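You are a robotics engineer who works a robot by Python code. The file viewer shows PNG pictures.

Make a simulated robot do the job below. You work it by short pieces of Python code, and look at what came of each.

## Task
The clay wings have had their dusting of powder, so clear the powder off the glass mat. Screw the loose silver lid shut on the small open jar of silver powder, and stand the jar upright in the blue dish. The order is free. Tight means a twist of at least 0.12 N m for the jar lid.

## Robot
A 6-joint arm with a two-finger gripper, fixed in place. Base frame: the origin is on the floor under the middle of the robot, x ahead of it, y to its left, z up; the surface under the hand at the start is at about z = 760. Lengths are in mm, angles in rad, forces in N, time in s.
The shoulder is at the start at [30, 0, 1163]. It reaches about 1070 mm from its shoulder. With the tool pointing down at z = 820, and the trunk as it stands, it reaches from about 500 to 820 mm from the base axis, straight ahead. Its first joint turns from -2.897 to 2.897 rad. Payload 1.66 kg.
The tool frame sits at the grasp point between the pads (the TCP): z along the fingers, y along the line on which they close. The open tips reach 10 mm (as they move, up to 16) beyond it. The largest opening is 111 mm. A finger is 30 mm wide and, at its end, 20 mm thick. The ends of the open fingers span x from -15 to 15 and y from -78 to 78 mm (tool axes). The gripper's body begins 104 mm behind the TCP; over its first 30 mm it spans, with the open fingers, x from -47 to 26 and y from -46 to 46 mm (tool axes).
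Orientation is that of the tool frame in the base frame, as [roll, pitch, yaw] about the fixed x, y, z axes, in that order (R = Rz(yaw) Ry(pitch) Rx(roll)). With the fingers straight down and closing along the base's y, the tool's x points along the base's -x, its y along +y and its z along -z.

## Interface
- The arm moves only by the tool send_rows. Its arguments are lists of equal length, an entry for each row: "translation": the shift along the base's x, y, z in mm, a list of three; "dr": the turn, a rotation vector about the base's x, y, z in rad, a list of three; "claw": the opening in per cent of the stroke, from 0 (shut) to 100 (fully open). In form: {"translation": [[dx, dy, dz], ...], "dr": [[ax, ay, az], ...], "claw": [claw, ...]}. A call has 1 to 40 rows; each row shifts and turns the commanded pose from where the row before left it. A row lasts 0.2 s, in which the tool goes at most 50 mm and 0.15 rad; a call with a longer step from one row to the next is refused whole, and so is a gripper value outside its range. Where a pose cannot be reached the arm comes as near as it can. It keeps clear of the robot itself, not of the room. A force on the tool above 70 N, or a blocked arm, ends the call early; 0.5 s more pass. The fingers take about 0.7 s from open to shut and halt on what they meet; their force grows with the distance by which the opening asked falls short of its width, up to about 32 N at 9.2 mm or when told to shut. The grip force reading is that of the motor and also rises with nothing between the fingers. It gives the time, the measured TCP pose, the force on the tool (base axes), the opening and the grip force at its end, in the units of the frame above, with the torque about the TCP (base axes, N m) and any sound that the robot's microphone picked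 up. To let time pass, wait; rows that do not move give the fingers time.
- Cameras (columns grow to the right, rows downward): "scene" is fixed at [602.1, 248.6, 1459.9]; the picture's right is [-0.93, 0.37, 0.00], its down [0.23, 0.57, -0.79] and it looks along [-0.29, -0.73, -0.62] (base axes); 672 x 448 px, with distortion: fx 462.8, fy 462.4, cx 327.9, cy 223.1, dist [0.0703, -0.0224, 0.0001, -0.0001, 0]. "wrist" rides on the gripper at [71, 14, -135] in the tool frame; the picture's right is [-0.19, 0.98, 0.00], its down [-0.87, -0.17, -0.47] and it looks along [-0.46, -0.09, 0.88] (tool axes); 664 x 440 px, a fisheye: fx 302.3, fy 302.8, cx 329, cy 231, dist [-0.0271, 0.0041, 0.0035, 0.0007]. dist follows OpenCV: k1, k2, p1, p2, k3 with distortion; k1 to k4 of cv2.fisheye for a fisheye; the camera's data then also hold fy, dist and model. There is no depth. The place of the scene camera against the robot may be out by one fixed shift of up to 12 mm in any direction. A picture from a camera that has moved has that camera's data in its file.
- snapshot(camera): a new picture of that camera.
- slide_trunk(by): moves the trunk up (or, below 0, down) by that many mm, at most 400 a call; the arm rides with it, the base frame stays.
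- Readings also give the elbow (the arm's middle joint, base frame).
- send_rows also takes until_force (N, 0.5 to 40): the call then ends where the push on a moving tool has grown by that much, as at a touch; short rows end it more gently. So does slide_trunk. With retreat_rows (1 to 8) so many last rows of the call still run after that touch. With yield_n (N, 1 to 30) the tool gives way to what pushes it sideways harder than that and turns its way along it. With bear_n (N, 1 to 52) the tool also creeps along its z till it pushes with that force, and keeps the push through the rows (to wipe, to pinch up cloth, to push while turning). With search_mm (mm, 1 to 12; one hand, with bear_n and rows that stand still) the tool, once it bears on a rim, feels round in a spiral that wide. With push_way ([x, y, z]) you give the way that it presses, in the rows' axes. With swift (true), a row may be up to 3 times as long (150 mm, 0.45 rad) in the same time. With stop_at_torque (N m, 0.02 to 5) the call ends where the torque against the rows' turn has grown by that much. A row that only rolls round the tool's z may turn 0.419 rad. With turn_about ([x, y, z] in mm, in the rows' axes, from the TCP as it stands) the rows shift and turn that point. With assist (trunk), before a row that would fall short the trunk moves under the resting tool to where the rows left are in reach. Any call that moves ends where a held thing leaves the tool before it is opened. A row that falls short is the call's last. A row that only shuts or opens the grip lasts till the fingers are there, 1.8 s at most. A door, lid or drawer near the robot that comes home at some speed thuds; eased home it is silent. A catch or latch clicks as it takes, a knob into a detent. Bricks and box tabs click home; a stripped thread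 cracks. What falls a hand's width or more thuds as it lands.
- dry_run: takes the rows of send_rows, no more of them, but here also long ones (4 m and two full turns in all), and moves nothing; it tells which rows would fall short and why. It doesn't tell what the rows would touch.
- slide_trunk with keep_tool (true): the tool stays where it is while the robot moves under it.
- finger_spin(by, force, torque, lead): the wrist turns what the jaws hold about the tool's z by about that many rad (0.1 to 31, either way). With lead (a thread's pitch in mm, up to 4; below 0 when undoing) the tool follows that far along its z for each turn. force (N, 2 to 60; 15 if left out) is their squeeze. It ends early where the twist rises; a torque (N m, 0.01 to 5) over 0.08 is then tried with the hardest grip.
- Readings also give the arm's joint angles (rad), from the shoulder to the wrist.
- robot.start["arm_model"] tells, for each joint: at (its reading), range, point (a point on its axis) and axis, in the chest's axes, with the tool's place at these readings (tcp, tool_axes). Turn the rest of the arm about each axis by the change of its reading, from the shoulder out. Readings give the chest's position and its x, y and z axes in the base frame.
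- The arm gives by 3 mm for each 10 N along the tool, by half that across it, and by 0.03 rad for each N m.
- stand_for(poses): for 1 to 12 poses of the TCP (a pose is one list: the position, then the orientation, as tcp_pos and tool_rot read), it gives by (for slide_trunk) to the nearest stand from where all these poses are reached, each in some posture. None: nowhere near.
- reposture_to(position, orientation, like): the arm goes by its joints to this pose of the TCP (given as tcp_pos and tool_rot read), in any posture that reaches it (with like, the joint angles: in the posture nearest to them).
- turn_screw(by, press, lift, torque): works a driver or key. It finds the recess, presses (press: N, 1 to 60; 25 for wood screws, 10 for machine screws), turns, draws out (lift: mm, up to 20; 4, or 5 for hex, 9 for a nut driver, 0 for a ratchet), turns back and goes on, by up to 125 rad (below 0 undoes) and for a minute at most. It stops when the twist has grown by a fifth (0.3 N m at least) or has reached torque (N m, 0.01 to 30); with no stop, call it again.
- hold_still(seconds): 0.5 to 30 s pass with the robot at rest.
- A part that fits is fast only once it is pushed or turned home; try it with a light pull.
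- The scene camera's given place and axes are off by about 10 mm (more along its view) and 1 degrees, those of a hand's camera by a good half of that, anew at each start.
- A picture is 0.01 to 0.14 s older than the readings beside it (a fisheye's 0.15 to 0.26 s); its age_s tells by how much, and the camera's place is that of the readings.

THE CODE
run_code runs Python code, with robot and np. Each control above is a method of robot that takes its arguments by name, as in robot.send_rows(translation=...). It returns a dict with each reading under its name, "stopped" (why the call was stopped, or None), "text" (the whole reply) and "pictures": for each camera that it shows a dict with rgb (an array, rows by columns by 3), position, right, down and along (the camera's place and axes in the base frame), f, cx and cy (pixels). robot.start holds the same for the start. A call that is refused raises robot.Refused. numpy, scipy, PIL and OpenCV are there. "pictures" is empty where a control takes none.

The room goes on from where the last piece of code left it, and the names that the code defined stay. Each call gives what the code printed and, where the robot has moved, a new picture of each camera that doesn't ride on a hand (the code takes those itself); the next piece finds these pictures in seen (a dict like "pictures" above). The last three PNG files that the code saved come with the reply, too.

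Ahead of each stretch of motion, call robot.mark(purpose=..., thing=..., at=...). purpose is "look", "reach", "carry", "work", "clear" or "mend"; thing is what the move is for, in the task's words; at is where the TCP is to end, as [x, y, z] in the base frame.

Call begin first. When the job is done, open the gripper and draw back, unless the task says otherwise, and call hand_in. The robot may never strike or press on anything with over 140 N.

Request:
begin()

```text
The code runs in /workdir/runs/start0.
time_s: 0.0
tcp_pos: [182.5, -389.3, 1040.4]
tool_rot: [-3.141, -0.001, -3.141]
wrist_force: [-0.8, 0.2, -0.1]
torque: [0.01, 0.03, 0.01]
opening: 110.8
gripper_force: 0.0
joint angles: [1.197, 0.188, 0.0, 2.34, 0.0, 1.571, -1.197]
elbow: [56.9, -66.7, 1533.1]
trunk travel left (down, up): [-161.0, 429.0]
chest position: [-0.1, 0.7, 1163.6]
chest axes: [[1.0, 0.0002, 0.0], [-0.0002, 1.0, 0.0], [0.0, 0.0, 1.0]]
at 0 s; pictures: scene
```

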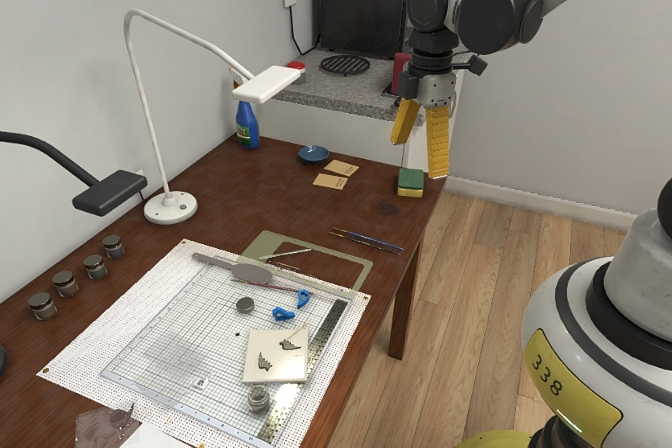

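```python
import cv2, json
from PIL import Image
print({k:v for k,v in robot.start.items() if k not in('pictures','text')})
s=robot.snapshot(camera='scene'); w=robot.snapshot(camera='wrist')
S0=s['pictures']['scene']; W0=w['pictures']['wrist']
for p in (S0,W0): print({k:v for k,v in p.items() if k!='rgb'})
def crop(p,x0,y0,x1,y1,k,name):
    im=p['rgb'] if isinstance(p,dict) else p
    Image.fromarray(np.asarray(im).astype(np.uint8)[y0:y1,x0:x1]).resize((int((x1-x0)*k),int((y1-y0)*k)),Image.BICUBIC).save(name)
crop(S0,20,220,400,448,4,'a.png'); crop(S0,270,120,470,280,6,'b.png'); crop(W0,0,0,664,440,2,'c.png')
```

```text
{'stopped': None, 'time_s': 0.0, 'tcp_pos': [182.5, -389.3, 1040.4], 'tool_rot': [-3.141, -0.001, -3.141], 'wrist_force': [-0.8, 0.2, -0.1], 'torque': [0.01, 0.03, 0.01], 'opening': 110.8, 'gripper_force': 0.0, 'joint angles': [1.197, 0.188, 0.0, 2.34, 0.0, 1.571, -1.197], 'elbow': [56.9, -66.7, 1533.1], 'trunk travel left (down, up)': [-161.0, 429.0], 'chest position': [-0.1, 0.7, 1163.6], 'chest axes': [[1.0, 0.0002, 0.0], [-0.0002, 1.0, 0.0], [0.0, 0.0, 1.0]], 'arm_model': {'at': [1.19712, 0.18902, 0.0, 2.33979, -0.00017, 1.5708, -1.1973], 'range': [[-2.86234, 2.86234], [-0.90757, 1.46608], [0.0, 0.0], [0.48869, 2.9147], [-2.86234, 2.86234], [-2.00713, 2.00713], [-3.00197, 3.00197]], 'point': [[30.0, 0.0, -167.5], [30.0, 0.0, 0.0], [37.7, -19.7, 110.3], [55.7, -65.5, 367.7], [146.3, -296.7, 127.4], [182.8, -389.8, 127.4], [182.8, -389.8, 62.4]], 'axis': [[0.0, 0.0, -1.0], [0.0, 0.0, 0.0], [0.0, 0.0, 0.0], [0.0, 0.0, 0.0], [0.365, -0.931, 0.0], [0.931, 0.365, -0.0001], [-0.0001, -0.0001, -1.0]], 'slides': [False, False, False, False, False, False, False], 'tcp': [182.8, -389.8, -122.5], 'tool_axes': [[-1.0, -0.0002, 0.0001], [-0.0002, 1.0, -0.0001],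 [-0.0001, -0.0001, -1.0]]}}
{'position': array([ 602.1,  248.6, 1459.9]), 'right': array([-0.9279,  0.3729,  0.    ]), 'down': array([ 0.2305,  0.5735, -0.7861]), 'along': array([-0.2932, -0.7294, -0.6181]), 'f': 462.8, 'cx': 327.9, 'cy': 223.1, 'fy': 462.4, 'dist': array([ 0.0703, -0.0224,  0.0001, -0.0001,  0.    ]), 'model': 'radial', 'age_s': 0.119}
{'position': array([ 112.3, -376. , 1175.7]), 'right': array([1.898e-01, 9.818e-01, 2.000e-04]), 'down': array([ 0.8654, -0.1675,  0.4723]), 'along': array([ 0.4637, -0.0895, -0.8815]), 'f': 302.3, 'cx': 329.0, 'cy': 231.0, 'fy': 302.8, 'dist': array([-0.0271,  0.0041,  0.0035,  0.0007]), 'model': 'fisheye', 'age_s': 0.192}
at 0 s; pictures: a.png, b.png, c.png
```

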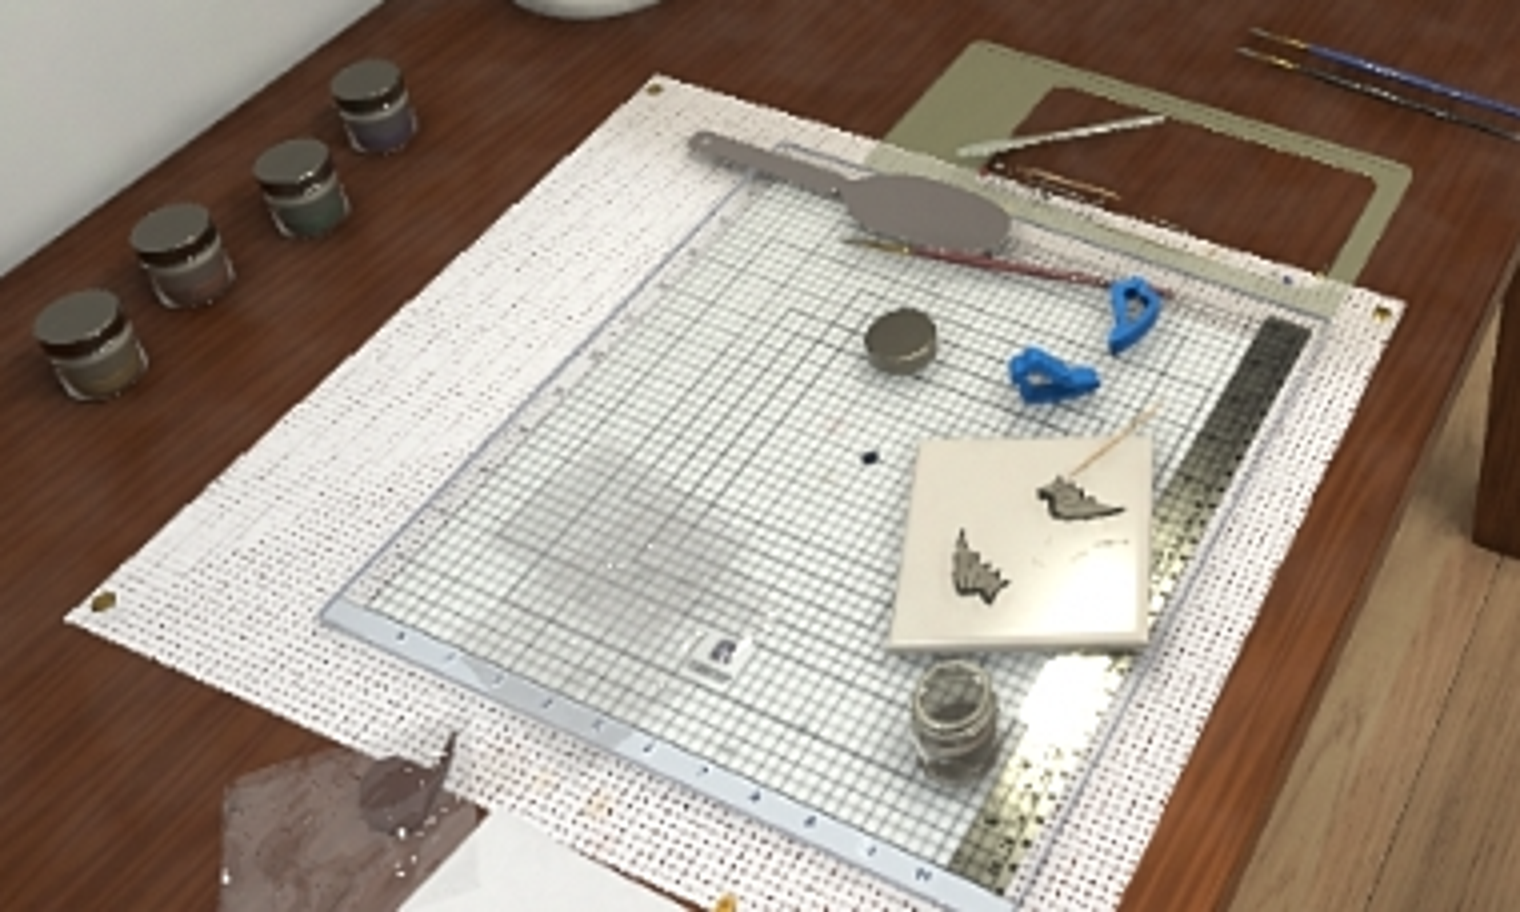

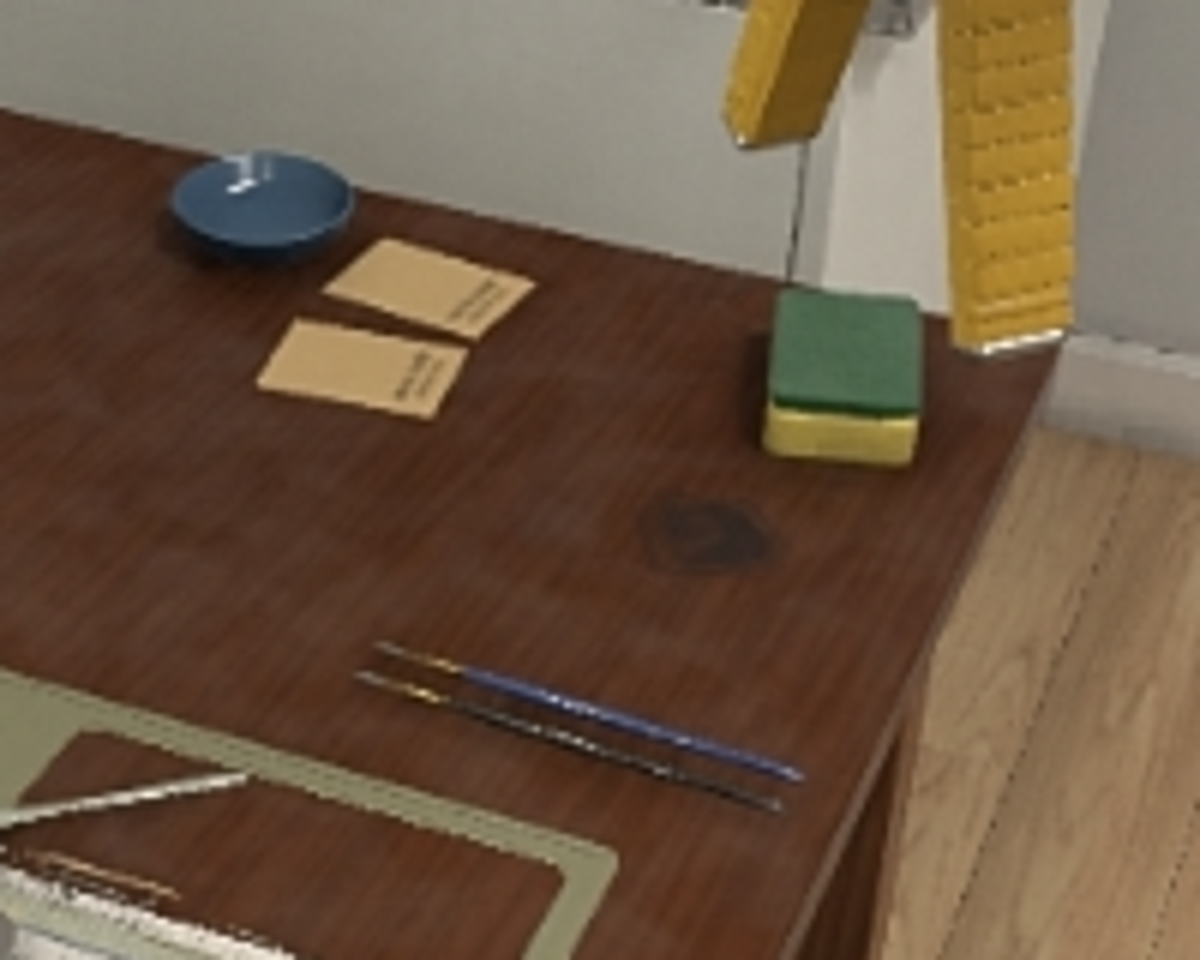

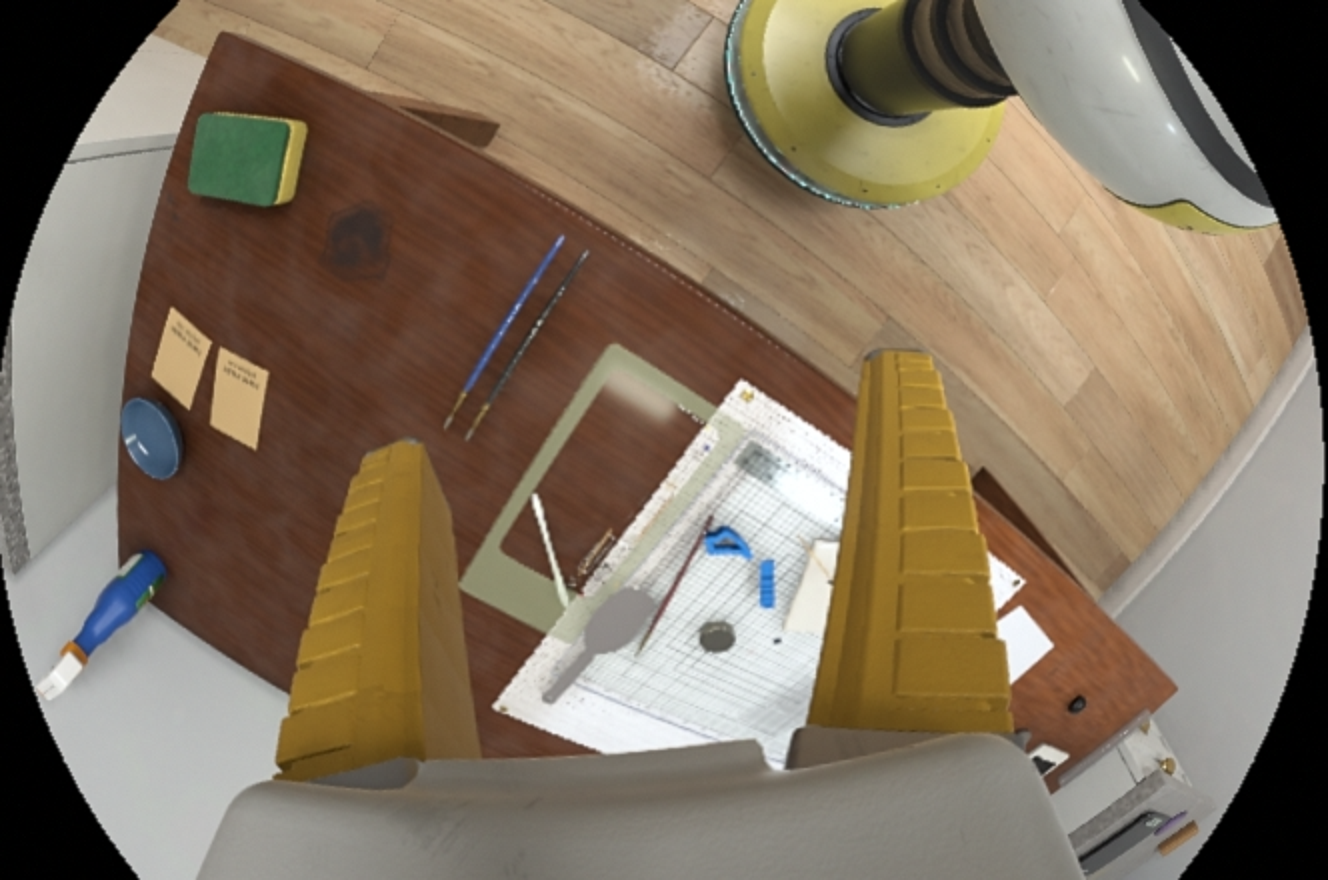

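```python
from scipy.spatial.transform import Rotation as Rot
from PIL import ImageDraw
def KM(p): return np.array([[p['f'],0,p['cx']],[0,p['fy'],p['cy']],[0,0,1.]])
def RM(p): return np.array([p['right'],p['down'],p['along']],float)
def proj(p,X):
    X=np.asarray(X,float).reshape(-1,3); c=(X-p['position'])@RM(p).T
    d=np.asarray(p['dist'],float)
    if p['model']=='fisheye':
        r=np.hypot(c[:,0],c[:,1])+1e-9; th=np.arctan2(r,c[:,2])
        td=th*(1+d[0]*th**2+d[1]*th**4+d[2]*th**6+d[3]*th**8)
        x=c[:,0]/r*td;y=c[:,1]/r*td
    else:
        a=c[:,0]/c[:,2];b=c[:,1]/c[:,2];r2=a*a+b*b
        k=1+d[0]*r2+d[1]*r2**2+d[4]*r2**3
        x=a*k+2*d[2]*a*b+d[3]*(r2+2*a*a); y=b*k+d[2]*(r2+2*b*b)+2*d[3]*a*b
        bad=(r2>1.5)|(c[:,2]<0); x[bad]=-9;y[bad]=-9
    return np.c_[x*p['f']+p['cx'],y*p['fy']+p['cy']]
def ray(p,uv):
    uv=np.asarray(uv,float).reshape(-1,1,2)
    if p['model']=='fisheye': n=cv2.fisheye.undistortPoints(uv,KM(p),np.asarray(p['dist'],float))
    else: n=cv2.undistortPoints(uv,KM(p),np.asarray(p['dist'],float))
    n=n.reshape(-1,2); d=np.c_[n,np.ones(len(n))]@RM(p)
    return d/np.linalg.norm(d,axis=1)[:,None]
def hit(p,uv,z):
    d=ray(p,uv); return p['position']+d*((z-p['position'][2])/d[:,2])[:,None]
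def tri(obs):
    A=np.zeros((3,3));b=np.zeros(3);L=[]
    for p,uv in obs:
        d=ray(p,uv)[0];M=np.eye(3)-np.outer(d,d);A+=M;b+=M@p['position'];L.append((M,p['position']))
    X=np.linalg.solve(A,b); return X.round(1),[round(float(np.linalg.norm(M@(X-o))),1) for M,o in L]
def orthoarr(p,x0,x1,y0,y1,z,k):
    # picture: right = +x, up = +y
    xs=np.arange(x0,x1,1/k);ys=np.arange(y1,y0,-1/k);XX,YY=np.meshgrid(xs,ys)
    uv=proj(p,np.c_[XX.ravel(),YY.ravel(),np.full(XX.size,z)]).astype(np.float32)
    return cv2.remap(np.asarray(p['rgb']).astype(np.uint8),uv[:,0].reshape(XX.shape),uv[:,1].reshape(XX.shape),cv2.INTER_CUBIC)
def ortho(p,x0,x1,y0,y1,z,k,name,step=50,arr=None):
    im=Image.fromarray(orthoarr(p,x0,x1,y0,y1,z,k) if arr is None else arr);D=ImageDraw.Draw(im)
    for x in range(int(np.ceil(x0/step)*step),int(x1),step):
        D.text(((x-x0)*k+2,2),str(x),fill=(255,0,0))
        for y in range(int(np.ceil(y0/step)*step),int(y1),step):
            u=(x-x0)*k;v=(y1-y)*k;D.line([u-4,v,u+4,v],fill=(255,0,0));D.line([u,v-4,u,v+4],fill=(255,0,0))
    for y in range(int(np.ceil(y0/step)*step),int(y1),step): D.text((2,(y1-y)*k+2),str(y),fill=(255,0,0))
    im.save(name); return im
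ortho(S0,-50,900,-950,200,760,1,'a.png',100)
ortho(W0,-50,900,-950,200,760,1,'b.png',100)
ortho(S0,350,750,-350,100,764,2.6,'c.png',50)
for n,a,b in [('lid',(20+900/4,220+337/4),(717/2,637/2)),('tack',(20+1382/4,220+313/4),(747/2,396/2)),('tack2',(20+655/4,220+90/4),(503/2,708/2)),('dot',(20+870/4,220+457/4),(777/2,641/2)),('brush',(270+803/6,120+777/6),(562/2,237/2)),('card',(270+434/6,120+418/6),(269/2,372/2)),('card2',(270+258/6,120+386/6),(257/2,449/2)),('dish',(270+263/6,120+200/6),(149/2,438/2)),('sp',(270+770/6,120+398/6),(272/2,206/2)),('sp',(270+921/6,120+408/6),(290/2,120/2)),('sp',(270+920/6,120+298/6),(200/2,113/2)),('sp',(270+778/6,120+290/6),(187/2,191/2))]:
    print(n,tri([(S0,np.array(a)-.5),(W0,np.array(b)-.5)]))
```

```text
lid (array([ 522.9, -397.9,  762.2]), [2.0, 2.0])
tack (array([ 289.1, -338.2,  746.4]), [5.8, 5.8])
tack2 (array([ 607.5, -649.9,  752.6]), [2.7, 2.7])
dot (array([ 552.9, -340.1,  751.4]), [2.5, 2.5])
brush (array([ 141.3, -446.8,  744.5]), [8.7, 8.7])
card (array([ 177.8, -720.2,  755.6]), [9.0, 9.0])
card2 (array([ 242.8, -771.1,  757.4]), [7.7, 7.7])
dish (array([ 194. , -890.4,  782.2]), [7.4, 7.4])
sp (array([  49.3, -648.1,  777.4]), [9.9, 9.9])
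sp (array([  -9.5, -618.1,  773.6]), [9.5, 9.5])
sp (array([ -55.2, -698.3,  776.4]), [11.5, 11.5])
sp (array([   3.4, -725.8,  780.6]), [11.1, 11.1])
at 0 s; pictures: a.png, b.png, c.png
```

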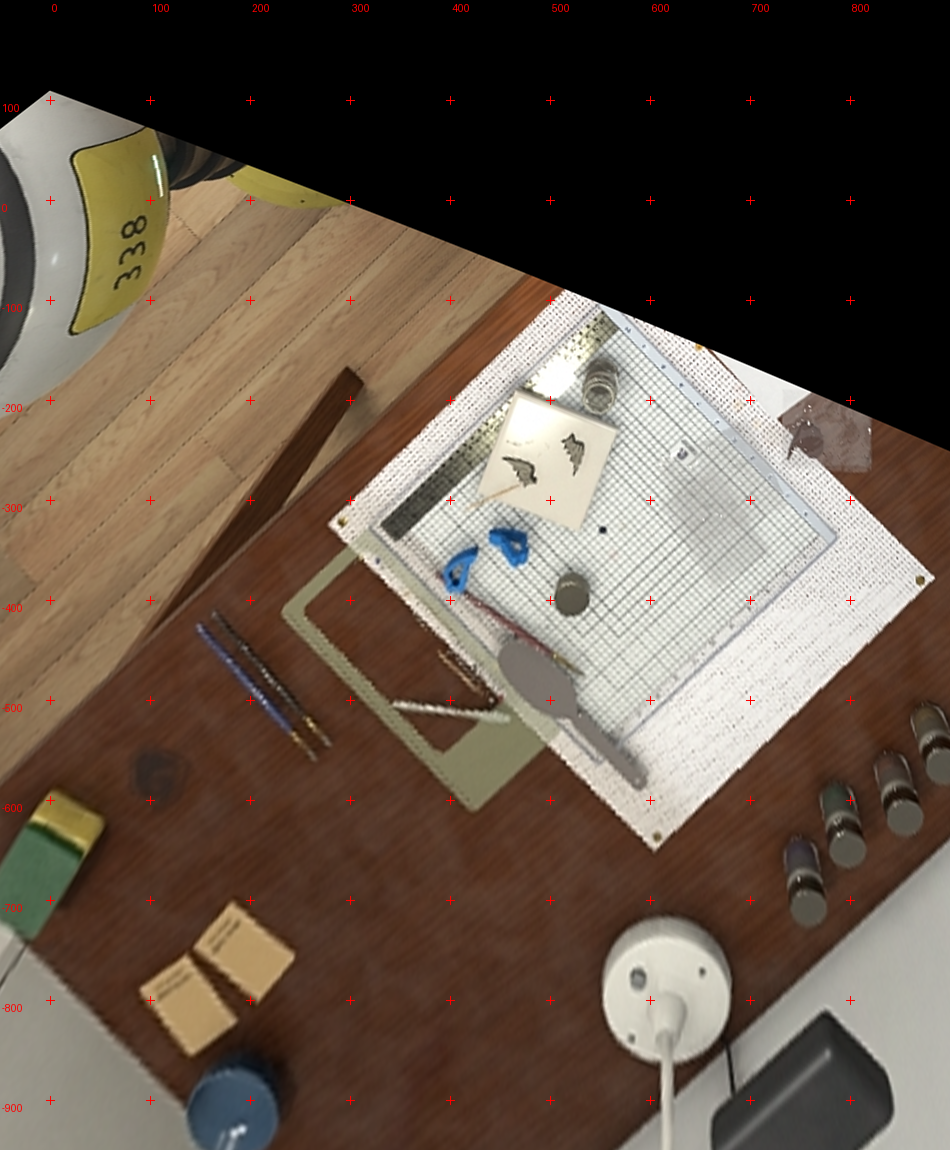

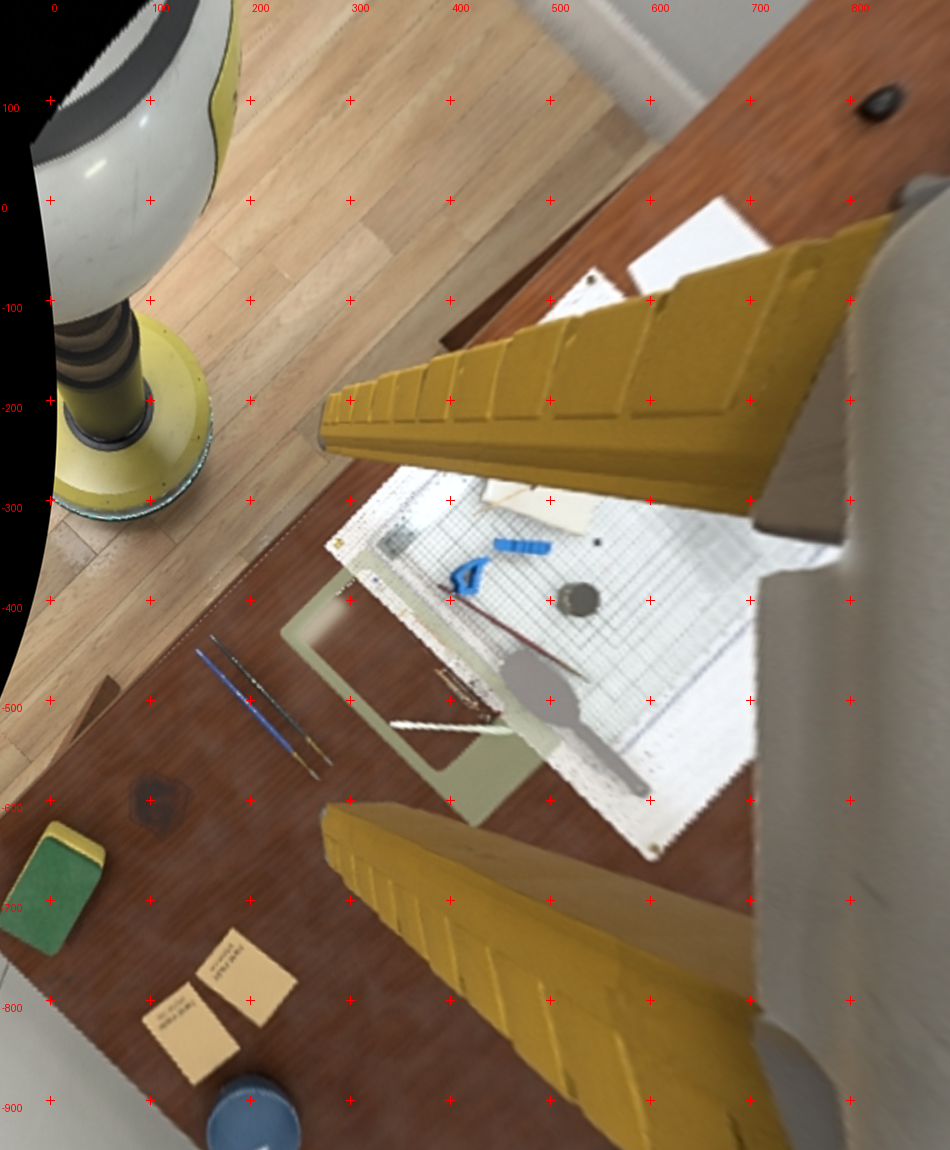

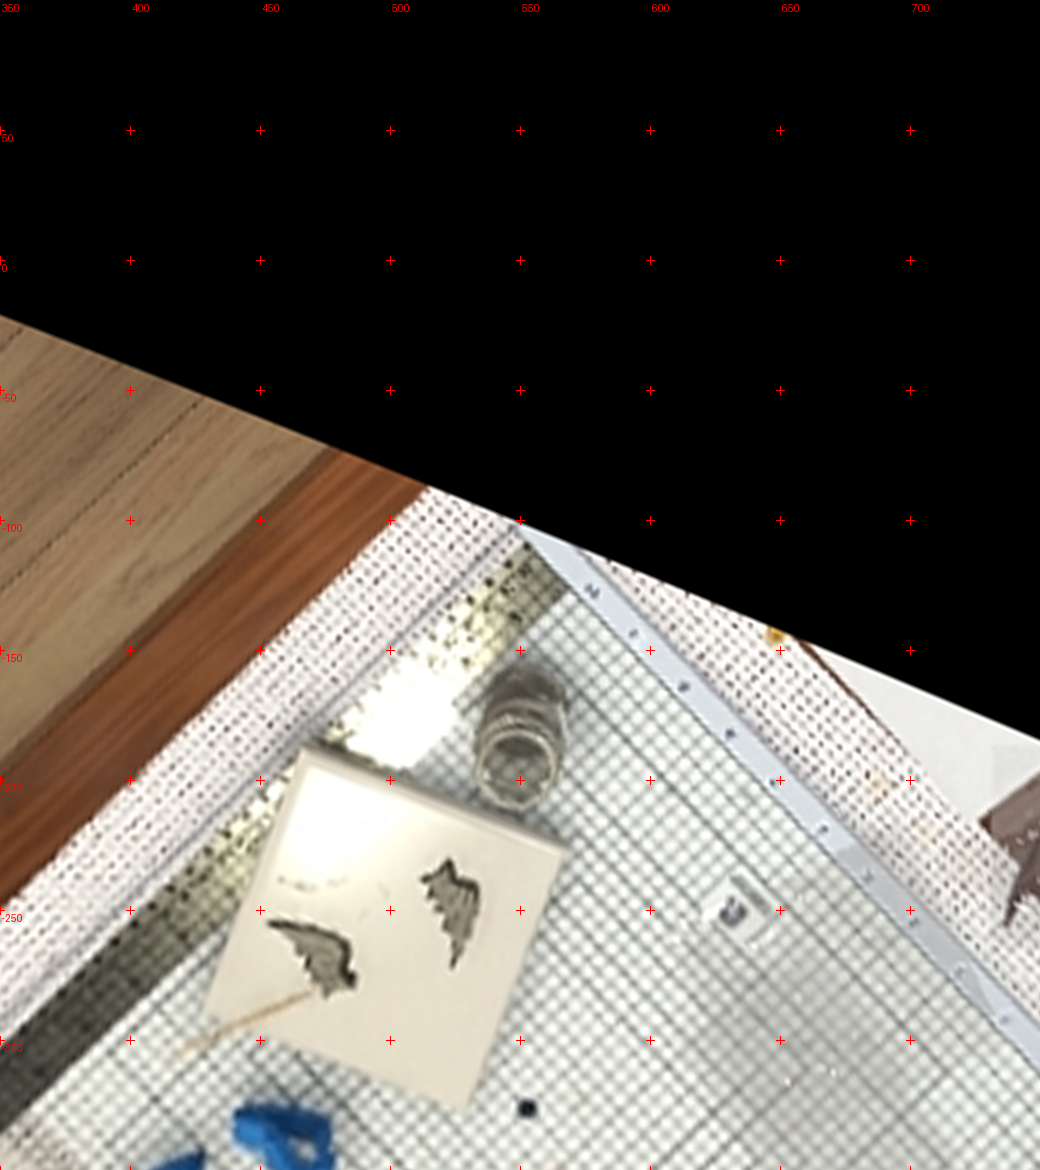

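```python
crop(S0,0,0,336,260,4,'a.png'); crop(S0,370,0,672,200,4.5,'b.png')
ortho(S0,300,600,-650,-350,1180,3,'c.png',50)
def down(yaw): return Rot.from_euler('xyz',[np.pi,0,yaw])
def pose(p,yaw): return [*map(float,p),np.pi,0,float(yaw)]
for n,P in [('sponge',[pose([0,-680,775],2.6)]),('powder',[pose([700,-350,780],2.6)]),('lid',[pose([523,-398,775],2.6)]),('jar',[pose([550,-170,790],2.6)]),('dish',[pose([195,-890,790],1.8),pose([195,-890,860],1.8)])]:
    r=robot.stand_for(poses=P);print(n,r['text'])
r=robot.dry_run(translation=[[-182,-290,-160],[0,0,-100]],dr=[[0,0,-2.0],[0,0,0]],claw=[100,100]);print(r)
```

```text
sponge by: -100.0
powder by: -100.0
lid by: 0.0
jar by: 0.0
dish by: None
{'stopped': None, 'text': 'every row is in reach', 'every row is in reach': '', 'pictures': {}}
at 0 s; pictures: scene, a.png, b.png, c.png
```

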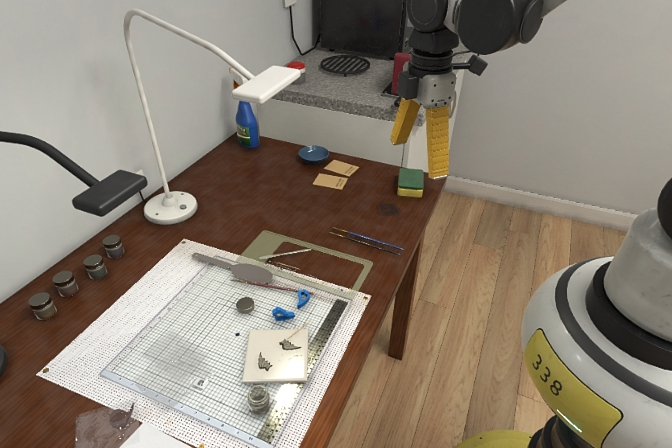

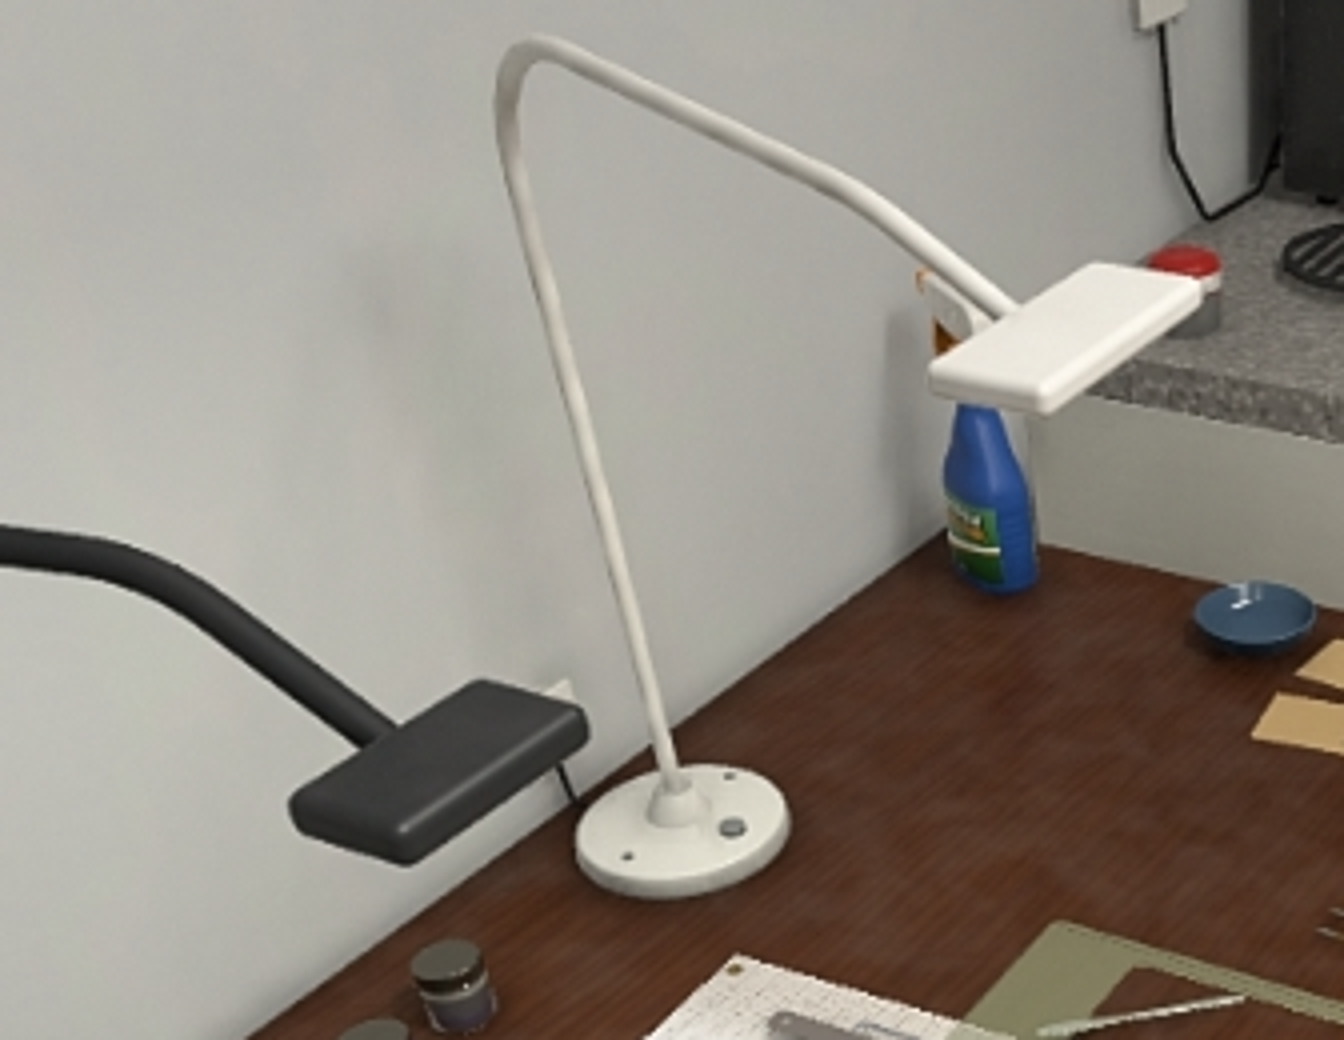

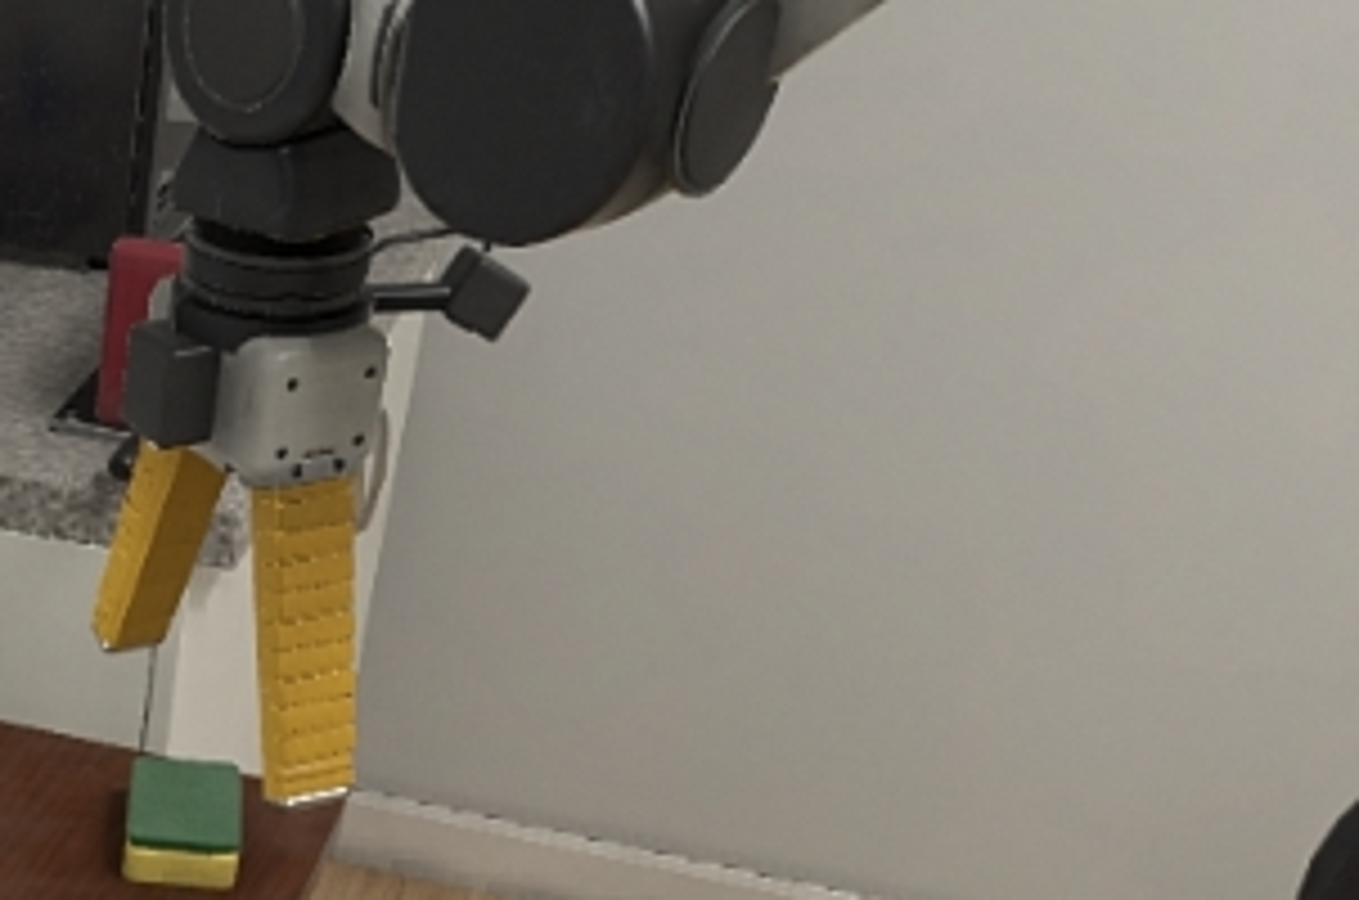

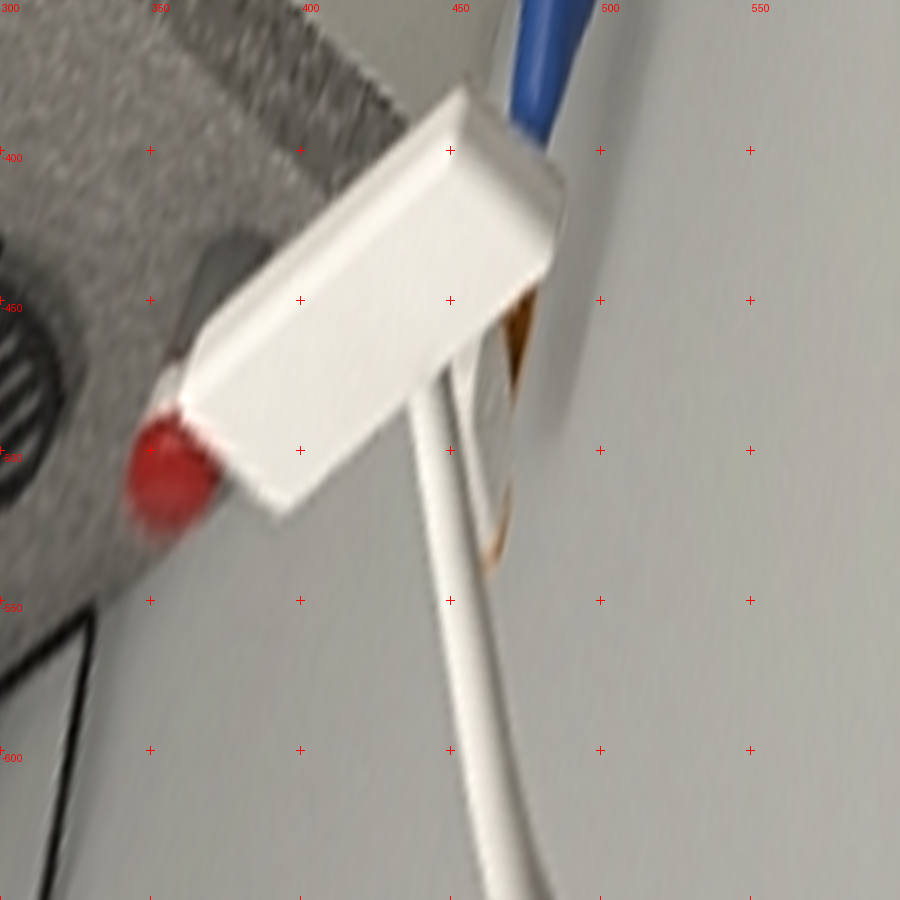

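```python
def az(p): return np.arctan2(p[1],p[0]-30)
def lean(a,t,yaw):
    # tool leaned outward by t towards azimuth a
    return Rot.from_rotvec(np.array([np.sin(a),-np.cos(a),0])*t)*down(yaw)
def P6(p,R): return [*map(float,p),*map(float,R.as_euler('xyz'))]
print(lean(0,.5,np.pi).as_matrix()[:,2])
for d in ([195,-880],[200,-905]):
  for t in (20,25,30,35,40,45):
    a=az(d);R=lean(a,np.radians(t),a)
    print(d,t,robot.stand_for(poses=[P6(d+[790],R),P6(d+[850],R)])['text'])
print('refl',hit(W0,[[320,199]],760),hit(S0,[[20+1065/4,220+690/4],[20+1110/4,220+610/4]],765))
dw=ray(S0,[268,84])[0];db=ray(S0,[110,192])[0]
for z in (755,762,770):
    h=hit(W0,[[320,199]],z)[0];d=h-W0['position'];d[2]*=-1;d/=np.linalg.norm(d)
    t=np.linalg.lstsq(np.c_[dw,-d],h-S0['position'],rcond=None)[0];print(z,S0['position']+t[0]*dw,h+t[1]*d)
cand=np.array([S0['position']+db*t for t in (600,700,800,900,1000)]+[S0['position']+dw*t for t in (750,820,900)]);print(cand.round())
def camof(p):
    return p
R0=Rot.from_euler('xyz',robot.start['tool_rot']);p0=np.array(robot.start['tcp_pos'])
CT=R0.inv().apply(W0['position']-p0);CR=R0.inv().apply(RM(W0));print(CT,CR)
def fake(p,R):
    q=dict(W0);q['position']=np.array(p)+R.apply(CT);M=R.apply(CR);q['right'],q['down'],q['along']=M;return q
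for t in (0,15,25):
  for dy in (.5,.7,.9,1.1):
    p=[320,-320,1020];R=lean(-.5,np.radians(t),np.pi+dy);uv=proj(fake(p,R),cand)
    print(t,dy,[(int(u),int(v),int(np.hypot(u-329,v-231))) for u,v in uv])
```

```text
[ 4.79425539e-01  1.22464680e-16 -8.77582562e-01]
[195, -880] 20 by: None
[195, -880] 25 by: None
[195, -880] 30 by: None
[195, -880] 35 by: None
[195, -880] 40 by: None
[195, -880] 45 by: None
[200, -905] 20 by: None
[200, -905] 25 by: None
[200, -905] 30 by: None
[200, -905] 35 by: None
[200, -905] 40 by: None
[200, -905] 45 by: None
refl [[ 275.6862255  -421.10176041  760.        ]] [[ 504.53042041 -177.94930107  765.        ]
 [ 475.31304112 -206.3813547   765.        ]]
755 [ 419.62504859 -464.28878519 1171.85425514] [ 438.50052078 -466.045643   1164.24485044]
762 [ 419.83584405 -463.46525453 1172.18700621] [ 433.8923241  -464.77357871 1166.52031642]
770 [ 420.07675314 -462.52407663 1172.56729314] [ 428.62581361 -463.31979095 1169.12084897]
[[ 668. -262. 1152.]
 [ 680. -347. 1101.]
 [ 691. -433. 1050.]
 [ 702. -518.  999.]
 [ 713. -603.  947.]
 [ 429. -428. 1187.]
 [ 413. -491. 1161.]
 [ 394. -563. 1132.]]
[  70.32737026   13.26145521 -135.23762346] [[-1.90381539e-01  9.81686938e-01 -9.72182127e-04]
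 [-8.64827846e-01 -1.68293246e-01 -4.73065408e-01]
 [-4.64528144e-01 -8.92526329e-02  8.81088963e-01]]
0 0.5 [(285, 547, 319), (219, 501, 291), (164, 451, 274), (124, 403, 267), (95, 362, 267), (42, 528, 412), (-34, 418, 408), (-75, 309, 412)]
0 0.7 [(225, 538, 324), (163, 483, 302), (113, 424, 289), (78, 369, 286), (54, 322, 289), (-12, 499, 434), (-85, 367, 436), (-114, 239, 443)]
0 0.9 [(166, 523, 334), (108, 458, 316), (65, 390, 307), (36, 327, 307), (19, 274, 312), (-70, 464, 462), (-136, 304, 470), (-145, 154, 480)]
0 1.1 [(108, 500, 347), (56, 424, 334), (21, 347, 328), (1, 276, 330), (-7, 217, 336), (-133, 419, 499), (-185, 223, 514), (-163, 48, 525)]
15 0.5 [(276, 496, 270), (226, 445, 238), (184, 394, 218), (152, 348, 211), (129, 307, 213), (66, 461, 348), (10, 372, 348), (-25, 282, 357)]
15 0.7 [(221, 485, 276), (175, 427, 249), (140, 369, 234), (114, 316, 230), (97, 271, 234), (18, 426, 366), (-30, 322, 370), (-53, 218, 382)]
15 0.9 [(166, 467, 287), (127, 402, 264), (99, 336, 252), (81, 278, 251), (71, 229, 257), (-28, 383, 388), (-65, 262, 395), (-71, 144, 409)]
15 1.1 [(113, 442, 301), (82, 368, 282), (63, 296, 273), (54, 233, 274), (53, 180, 280), (-72, 329, 413), (-92, 189, 423), (-75, 59, 439)]
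25 0.5 [(277, 463, 238), (235, 411, 203), (200, 359, 182), (173, 313, 175), (153, 273, 180), (82, 424, 313), (34, 344, 315), (3, 262, 327)]
25 0.7 [(224, 452, 245), (189, 394, 214), (160, 336, 198), (140, 284, 195), (127, 240, 201), (38, 388, 330), (0, 296, 335), (-20, 202, 350)]
25 0.9 [(173, 434, 256), (145, 369, 230), (125, 306, 217), (112, 249, 216), (106, 202, 224), (-1, 343, 349), (-28, 238, 357), (-32, 134, 374)]
25 1.1 [(124, 408, 270), (104, 337, 248), (94, 269, 238), (91, 209, 238), (92, 160, 246), (-37, 289, 371), (-47, 170, 381), (-30, 58, 399)]
at 0 s; pictures: scene
```

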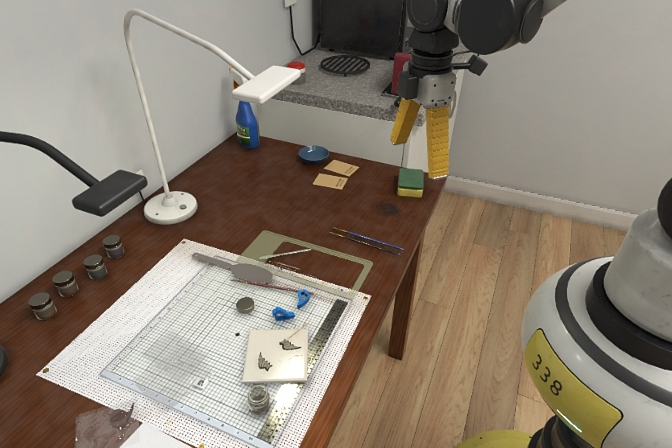

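```python
for d in ([195,-875],[200,-905]):
  for t in (0,10,15,20,25,30,35,40,45):
    a=az(d);out=[]
    for q7 in (0,2.9):
        R=lean(a,np.radians(t),a+np.pi-q7)
        out.append(robot.stand_for(poses=[P6(d+[785],R),P6(d+[840],R)])['text'])
    print(d,t,out)
for n,d in [('sp',[0,-690,772]),('pw',[720,-380,772]),('pw2',[740,-400,772]),('lid',[523,-398,775]),('jar',[550,-170,790]),('via',[400,-330,860])]:
    print(n,robot.stand_for(poses=[pose(d,az(d)+np.pi)])['text'])
```

```text
[195, -875] 0 ['by: None', 'by: None']
[195, -875] 10 ['by: None', 'by: None']
[195, -875] 15 ['by: None', 'by: None']
[195, -875] 20 ['by: None', 'by: None']
[195, -875] 25 ['by: None', 'by: None']
[195, -875] 30 ['by: -100.0', 'by: -100.0']
[195, -875] 35 ['by: -100.0', 'by: -100.0']
[195, -875] 40 ['by: -100.0', 'by: -100.0']
[195, -875] 45 ['by: -100.0', 'by: -100.0']
[200, -905] 0 ['by: None', 'by: None']
[200, -905] 10 ['by: None', 'by: None']
[200, -905] 15 ['by: None', 'by: None']
[200, -905] 20 ['by: None', 'by: None']
[200, -905] 25 ['by: None', 'by: None']
[200, -905] 30 ['by: None', 'by: None']
[200, -905] 35 ['by: None', 'by: None']
[200, -905] 40 ['by: -100.0', 'by: -100.0']
[200, -905] 45 ['by: -100.0', 'by: -100.0']
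sp by: -100.0
pw by: None
pw2 by: None
lid by: 0.0
jar by: 0.0
via by: 0.0
at 0 s; pictures: scene
```

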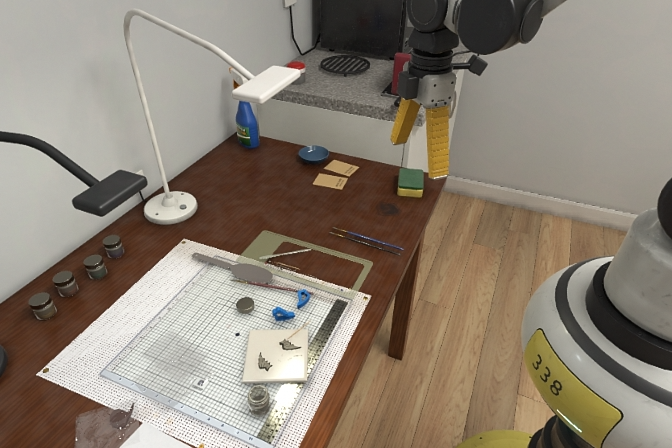

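```python
from scipy.interpolate import PchipInterpolator, CubicSpline
from scipy.spatial.transform import Slerp
ST={'p':p0.copy(),'R':R0,'c':100.,'r':robot.start}
def show(r):
    print({k:r[k] for k in ('stopped','time_s','tcp_pos','tool_rot','wrist_force','torque','opening','gripper_force','joint angles','elbow','trunk travel left (down, up)') if k in r})
    ex=[k for k in r if k not in robot.start and k!='text']
    if ex: print({k:r[k] for k in ex})
def sync(r):
    ST['p']=np.array(r['tcp_pos'],float);ST['R']=Rot.from_euler('xyz',r['tool_rot']);ST['r']=r
def plan(wps,v=32,w=.13,nmin=2):
    # wps: list of (pos,Rot,claw); one smooth path with eased ends
    P=[ST['p']]+[np.array(x[0],float) for x in wps];Rs=[ST['R']];C=[ST['c']]
    for x in wps:
        Rs.append(x[1] if len(x)>1 and x[1] is not None else Rs[-1]);C.append(x[2] if len(x)>2 and x[2] is not None else C[-1])
    T=[0]
    for i in range(1,len(P)): T.append(T[-1]+max(np.linalg.norm(P[i]-P[i-1])/v,(Rs[i]*Rs[i-1].inv()).magnitude()/w,.05))
    f=PchipInterpolator(T,np.array(P));g=Slerp(T,Rot.concatenate(Rs));n=max(nmin,int(np.ceil(T[-1]))+2)
    while True:
        ws=np.minimum(1,np.minimum(np.arange(n)+1,n-np.arange(n))/3);s=np.clip(np.r_[0,np.cumsum(ws)]/ws.sum()*T[-1],0,T[-1])
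        pp=f(s);rr=g(s);tr=np.diff(pp,axis=0);dr=(rr[1:]*rr[:-1].inv()).as_rotvec()
        if np.linalg.norm(tr,axis=1).max()<49 and np.linalg.norm(dr,axis=1).max()<.148: break
        n+=1
    return dict(translation=tr.tolist(),dr=dr.tolist(),claw=np.interp(s[1:],T,C).tolist()),P[-1],Rs[-1],C[-1],pp,rr
def go(wps,v=32,w=.13,nmin=2,dry=False,**kw):
    rows,p,R,c,_,_=plan(wps,v,w,nmin)
    d=robot.dry_run(**rows)
    if dry or 'every row is in reach' not in d['text']:
        print(len(rows['claw']),'rows; DRY:',d['text'])
        if not dry: raise RuntimeError('not in reach')
        return
    r=robot.send_rows(**rows,**kw);ST['c']=c;ST['r']=r
    if r['stopped']: sync(r)
    else: ST['p']=p;ST['R']=R
    show(r);return r
PICS=[dict(W0,tcp=p0.copy(),R=R0,open=110.8)]
def wsnap(name='w.png',k=2):
    r=robot.snapshot(camera='wrist');p=dict(r['pictures']['wrist']);q=r if 'tcp_pos' in r else ST['r']
    p['tcp']=np.array(q['tcp_pos']);p['R']=Rot.from_euler('xyz',q['tool_rot']);p['open']=q['opening'];PICS.append(p)
    crop(p,0,0,664,440,k,name);print('pic',len(PICS)-1);return p
robot.mark(purpose='reach',thing='silver lid',at=[523,-398,778])
go([([320,-320,1020],lean(-.5,np.radians(15),np.pi+.9),60)])
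W1=wsnap()
print(proj(W1,cand).round())
```

```text
{'stopped': None, 'time_s': 2.8, 'tcp_pos': [319.3, -320.6, 1021.5], 'tool_rot': [-2.885, 0.042, -2.234], 'wrist_force': [0.2, 0.3, 0.0], 'torque': [0.01, 0.02, 0.01], 'opening': 66.5, 'gripper_force': 0.4, 'joint angles': [0.89, 0.154, 0.0, 2.475, 0.099, 1.328, -1.805], 'elbow': [66.5, -45.6, 1537.5], 'trunk travel left (down, up)': [-161.0, 429.0]}
{"joints allow a turn about the tool's z of": [4.712, -1.222]}
pic 1
[[166. 469.]
 [127. 403.]
 [ 99. 338.]
 [ 82. 279.]
 [ 72. 230.]
 [-27. 385.]
 [-65. 264.]
 [-71. 147.]]
at 3 s; pictures: scene, w.png
```

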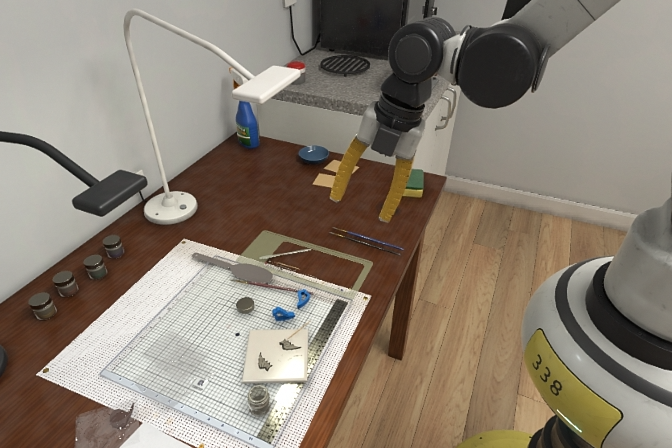

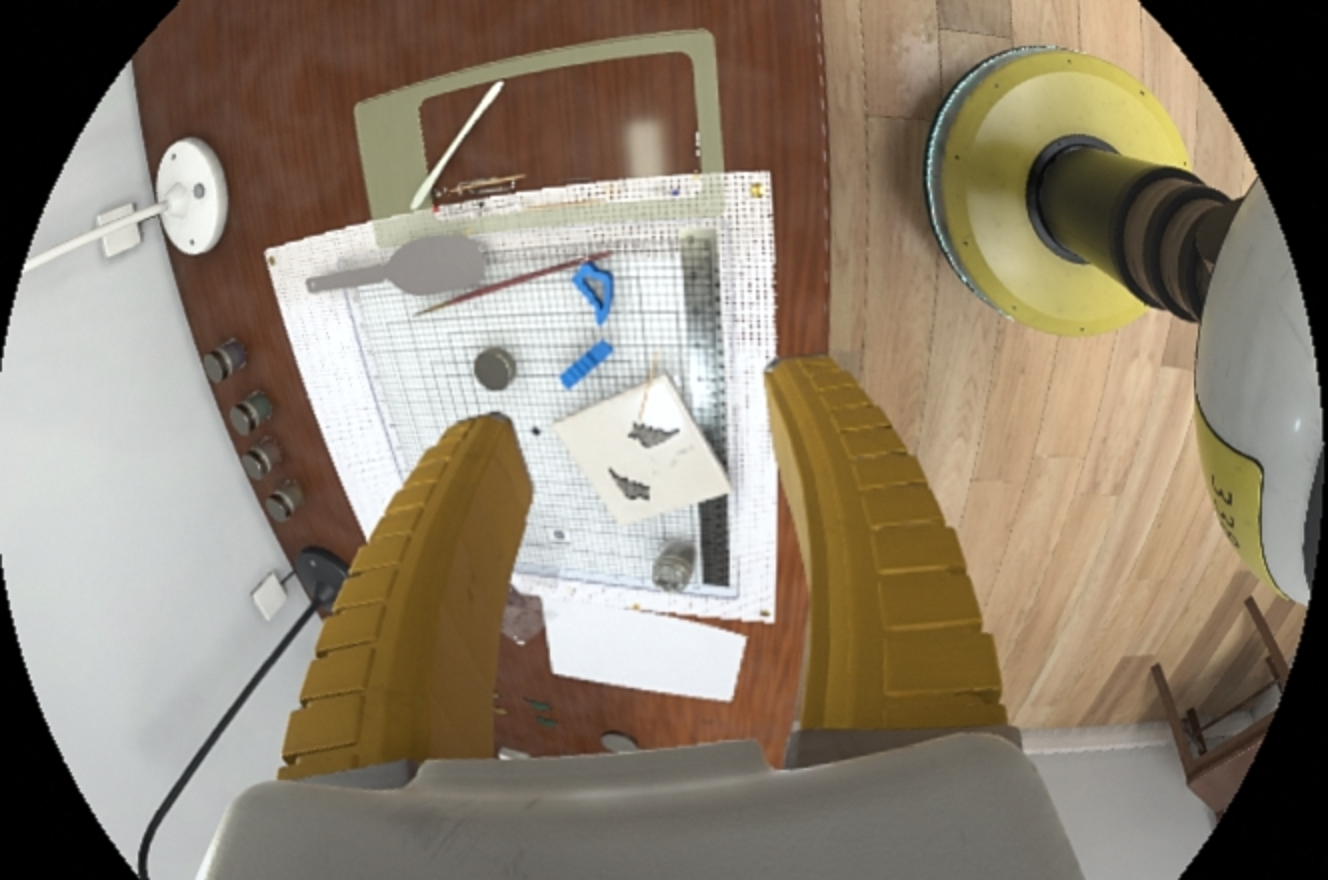

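```python
from scipy.ndimage import map_coordinates
def prof(p,c,dirn,L=12):
    d=np.array(dirn,float);d/=np.linalg.norm(d);n=np.array([-d[1],d[0]]);s=np.arange(-L,L,.1)
    uv=np.array(c)+s[:,None]*n;g=np.asarray(p['rgb']).astype(float).mean(2)
    v=map_coordinates(g,[uv[:,1],uv[:,0]],order=1);bg=(v[:15].mean()+v[-15:].mean())/2;m=v<(bg+np.percentile(v,15))/2
    i=np.where(m)[0];r=ray(p,uv[[i[0],i[-1]]]);return np.arccos(r[0]@r[1]),uv[i].mean(0)
b=hit(W1,[[326/2,590/2]],785)[0];print('base',b, hit(S0,[[3,360]],765))
for c,d in [((290/2,638/2),(-1,1.35)),((250/2,690/2),(-1,1.4)),((215/2,738/2),(-1,1.4)),((180/2,786/2),(-1,1.4)),((150/2,835/2),(-1,2)),((143/2,862/2),(0,2))]:
    a,uv=prof(W1,c,d,8 if c[1]<420 else 6);r=ray(W1,uv)[0];t=np.linalg.norm((b-W1['position'])[:2])/np.linalg.norm(r[:2]);print(round(a,4),round(a*t,1),(W1['position']+r*t).round())
for c,d in [((5,137),(1,.1)),((25,140),(1,.2)),((55,156),(1,.75)),((70,167),(1,.75)),((82,176),(1,.75))]:
    a,uv=prof(S0,c,d,10);r=ray(S0,uv)[0];print(round(a,4),[(S0['position']+r*D/a).round() for D in (11,12,13,14)])
ortho(S0,580,780,-350,-150,1160,4,'a.png',25)
ortho(W1,280,800,-560,-40,762,2,'b.png',50)
```

```text
base [ 969.38618739 -427.87538635  785.        ] [[ 935.02986489 -425.67089304  765.        ]]
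0.0127 10.0 [ 969. -428.  873.]
0.0127 9.7 [ 969. -427.  962.]
0.013 9.7 [ 969. -427. 1038.]
0.0135 10.0 [ 970. -427. 1113.]
0.0131 9.7 [ 970. -424. 1184.]
0.0131 9.8 [ 971. -414. 1215.]
0.0169 [array([ 758., -329., 1207.]), array([ 772., -381., 1184.]), array([ 787., -434., 1161.]), array([ 801., -486., 1138.])]
0.0179 [array([ 734., -299., 1214.]), array([ 746., -348., 1192.]), array([ 758., -398., 1169.]), array([ 770., -448., 1147.])]
0.0187 [array([ 707., -272., 1204.]), array([ 717., -320., 1181.]), array([ 726., -367., 1157.]), array([ 736., -414., 1134.])]
0.0188 [array([ 696., -264., 1192.]), array([ 705., -311., 1168.]), array([ 714., -357., 1144.]), array([ 722., -404., 1119.])]
0.0188 [array([ 688., -258., 1182.]), array([ 696., -304., 1157.]), array([ 704., -350., 1132.]), array([ 711., -396., 1106.])]
at 3 s; pictures: a.png, b.png
```

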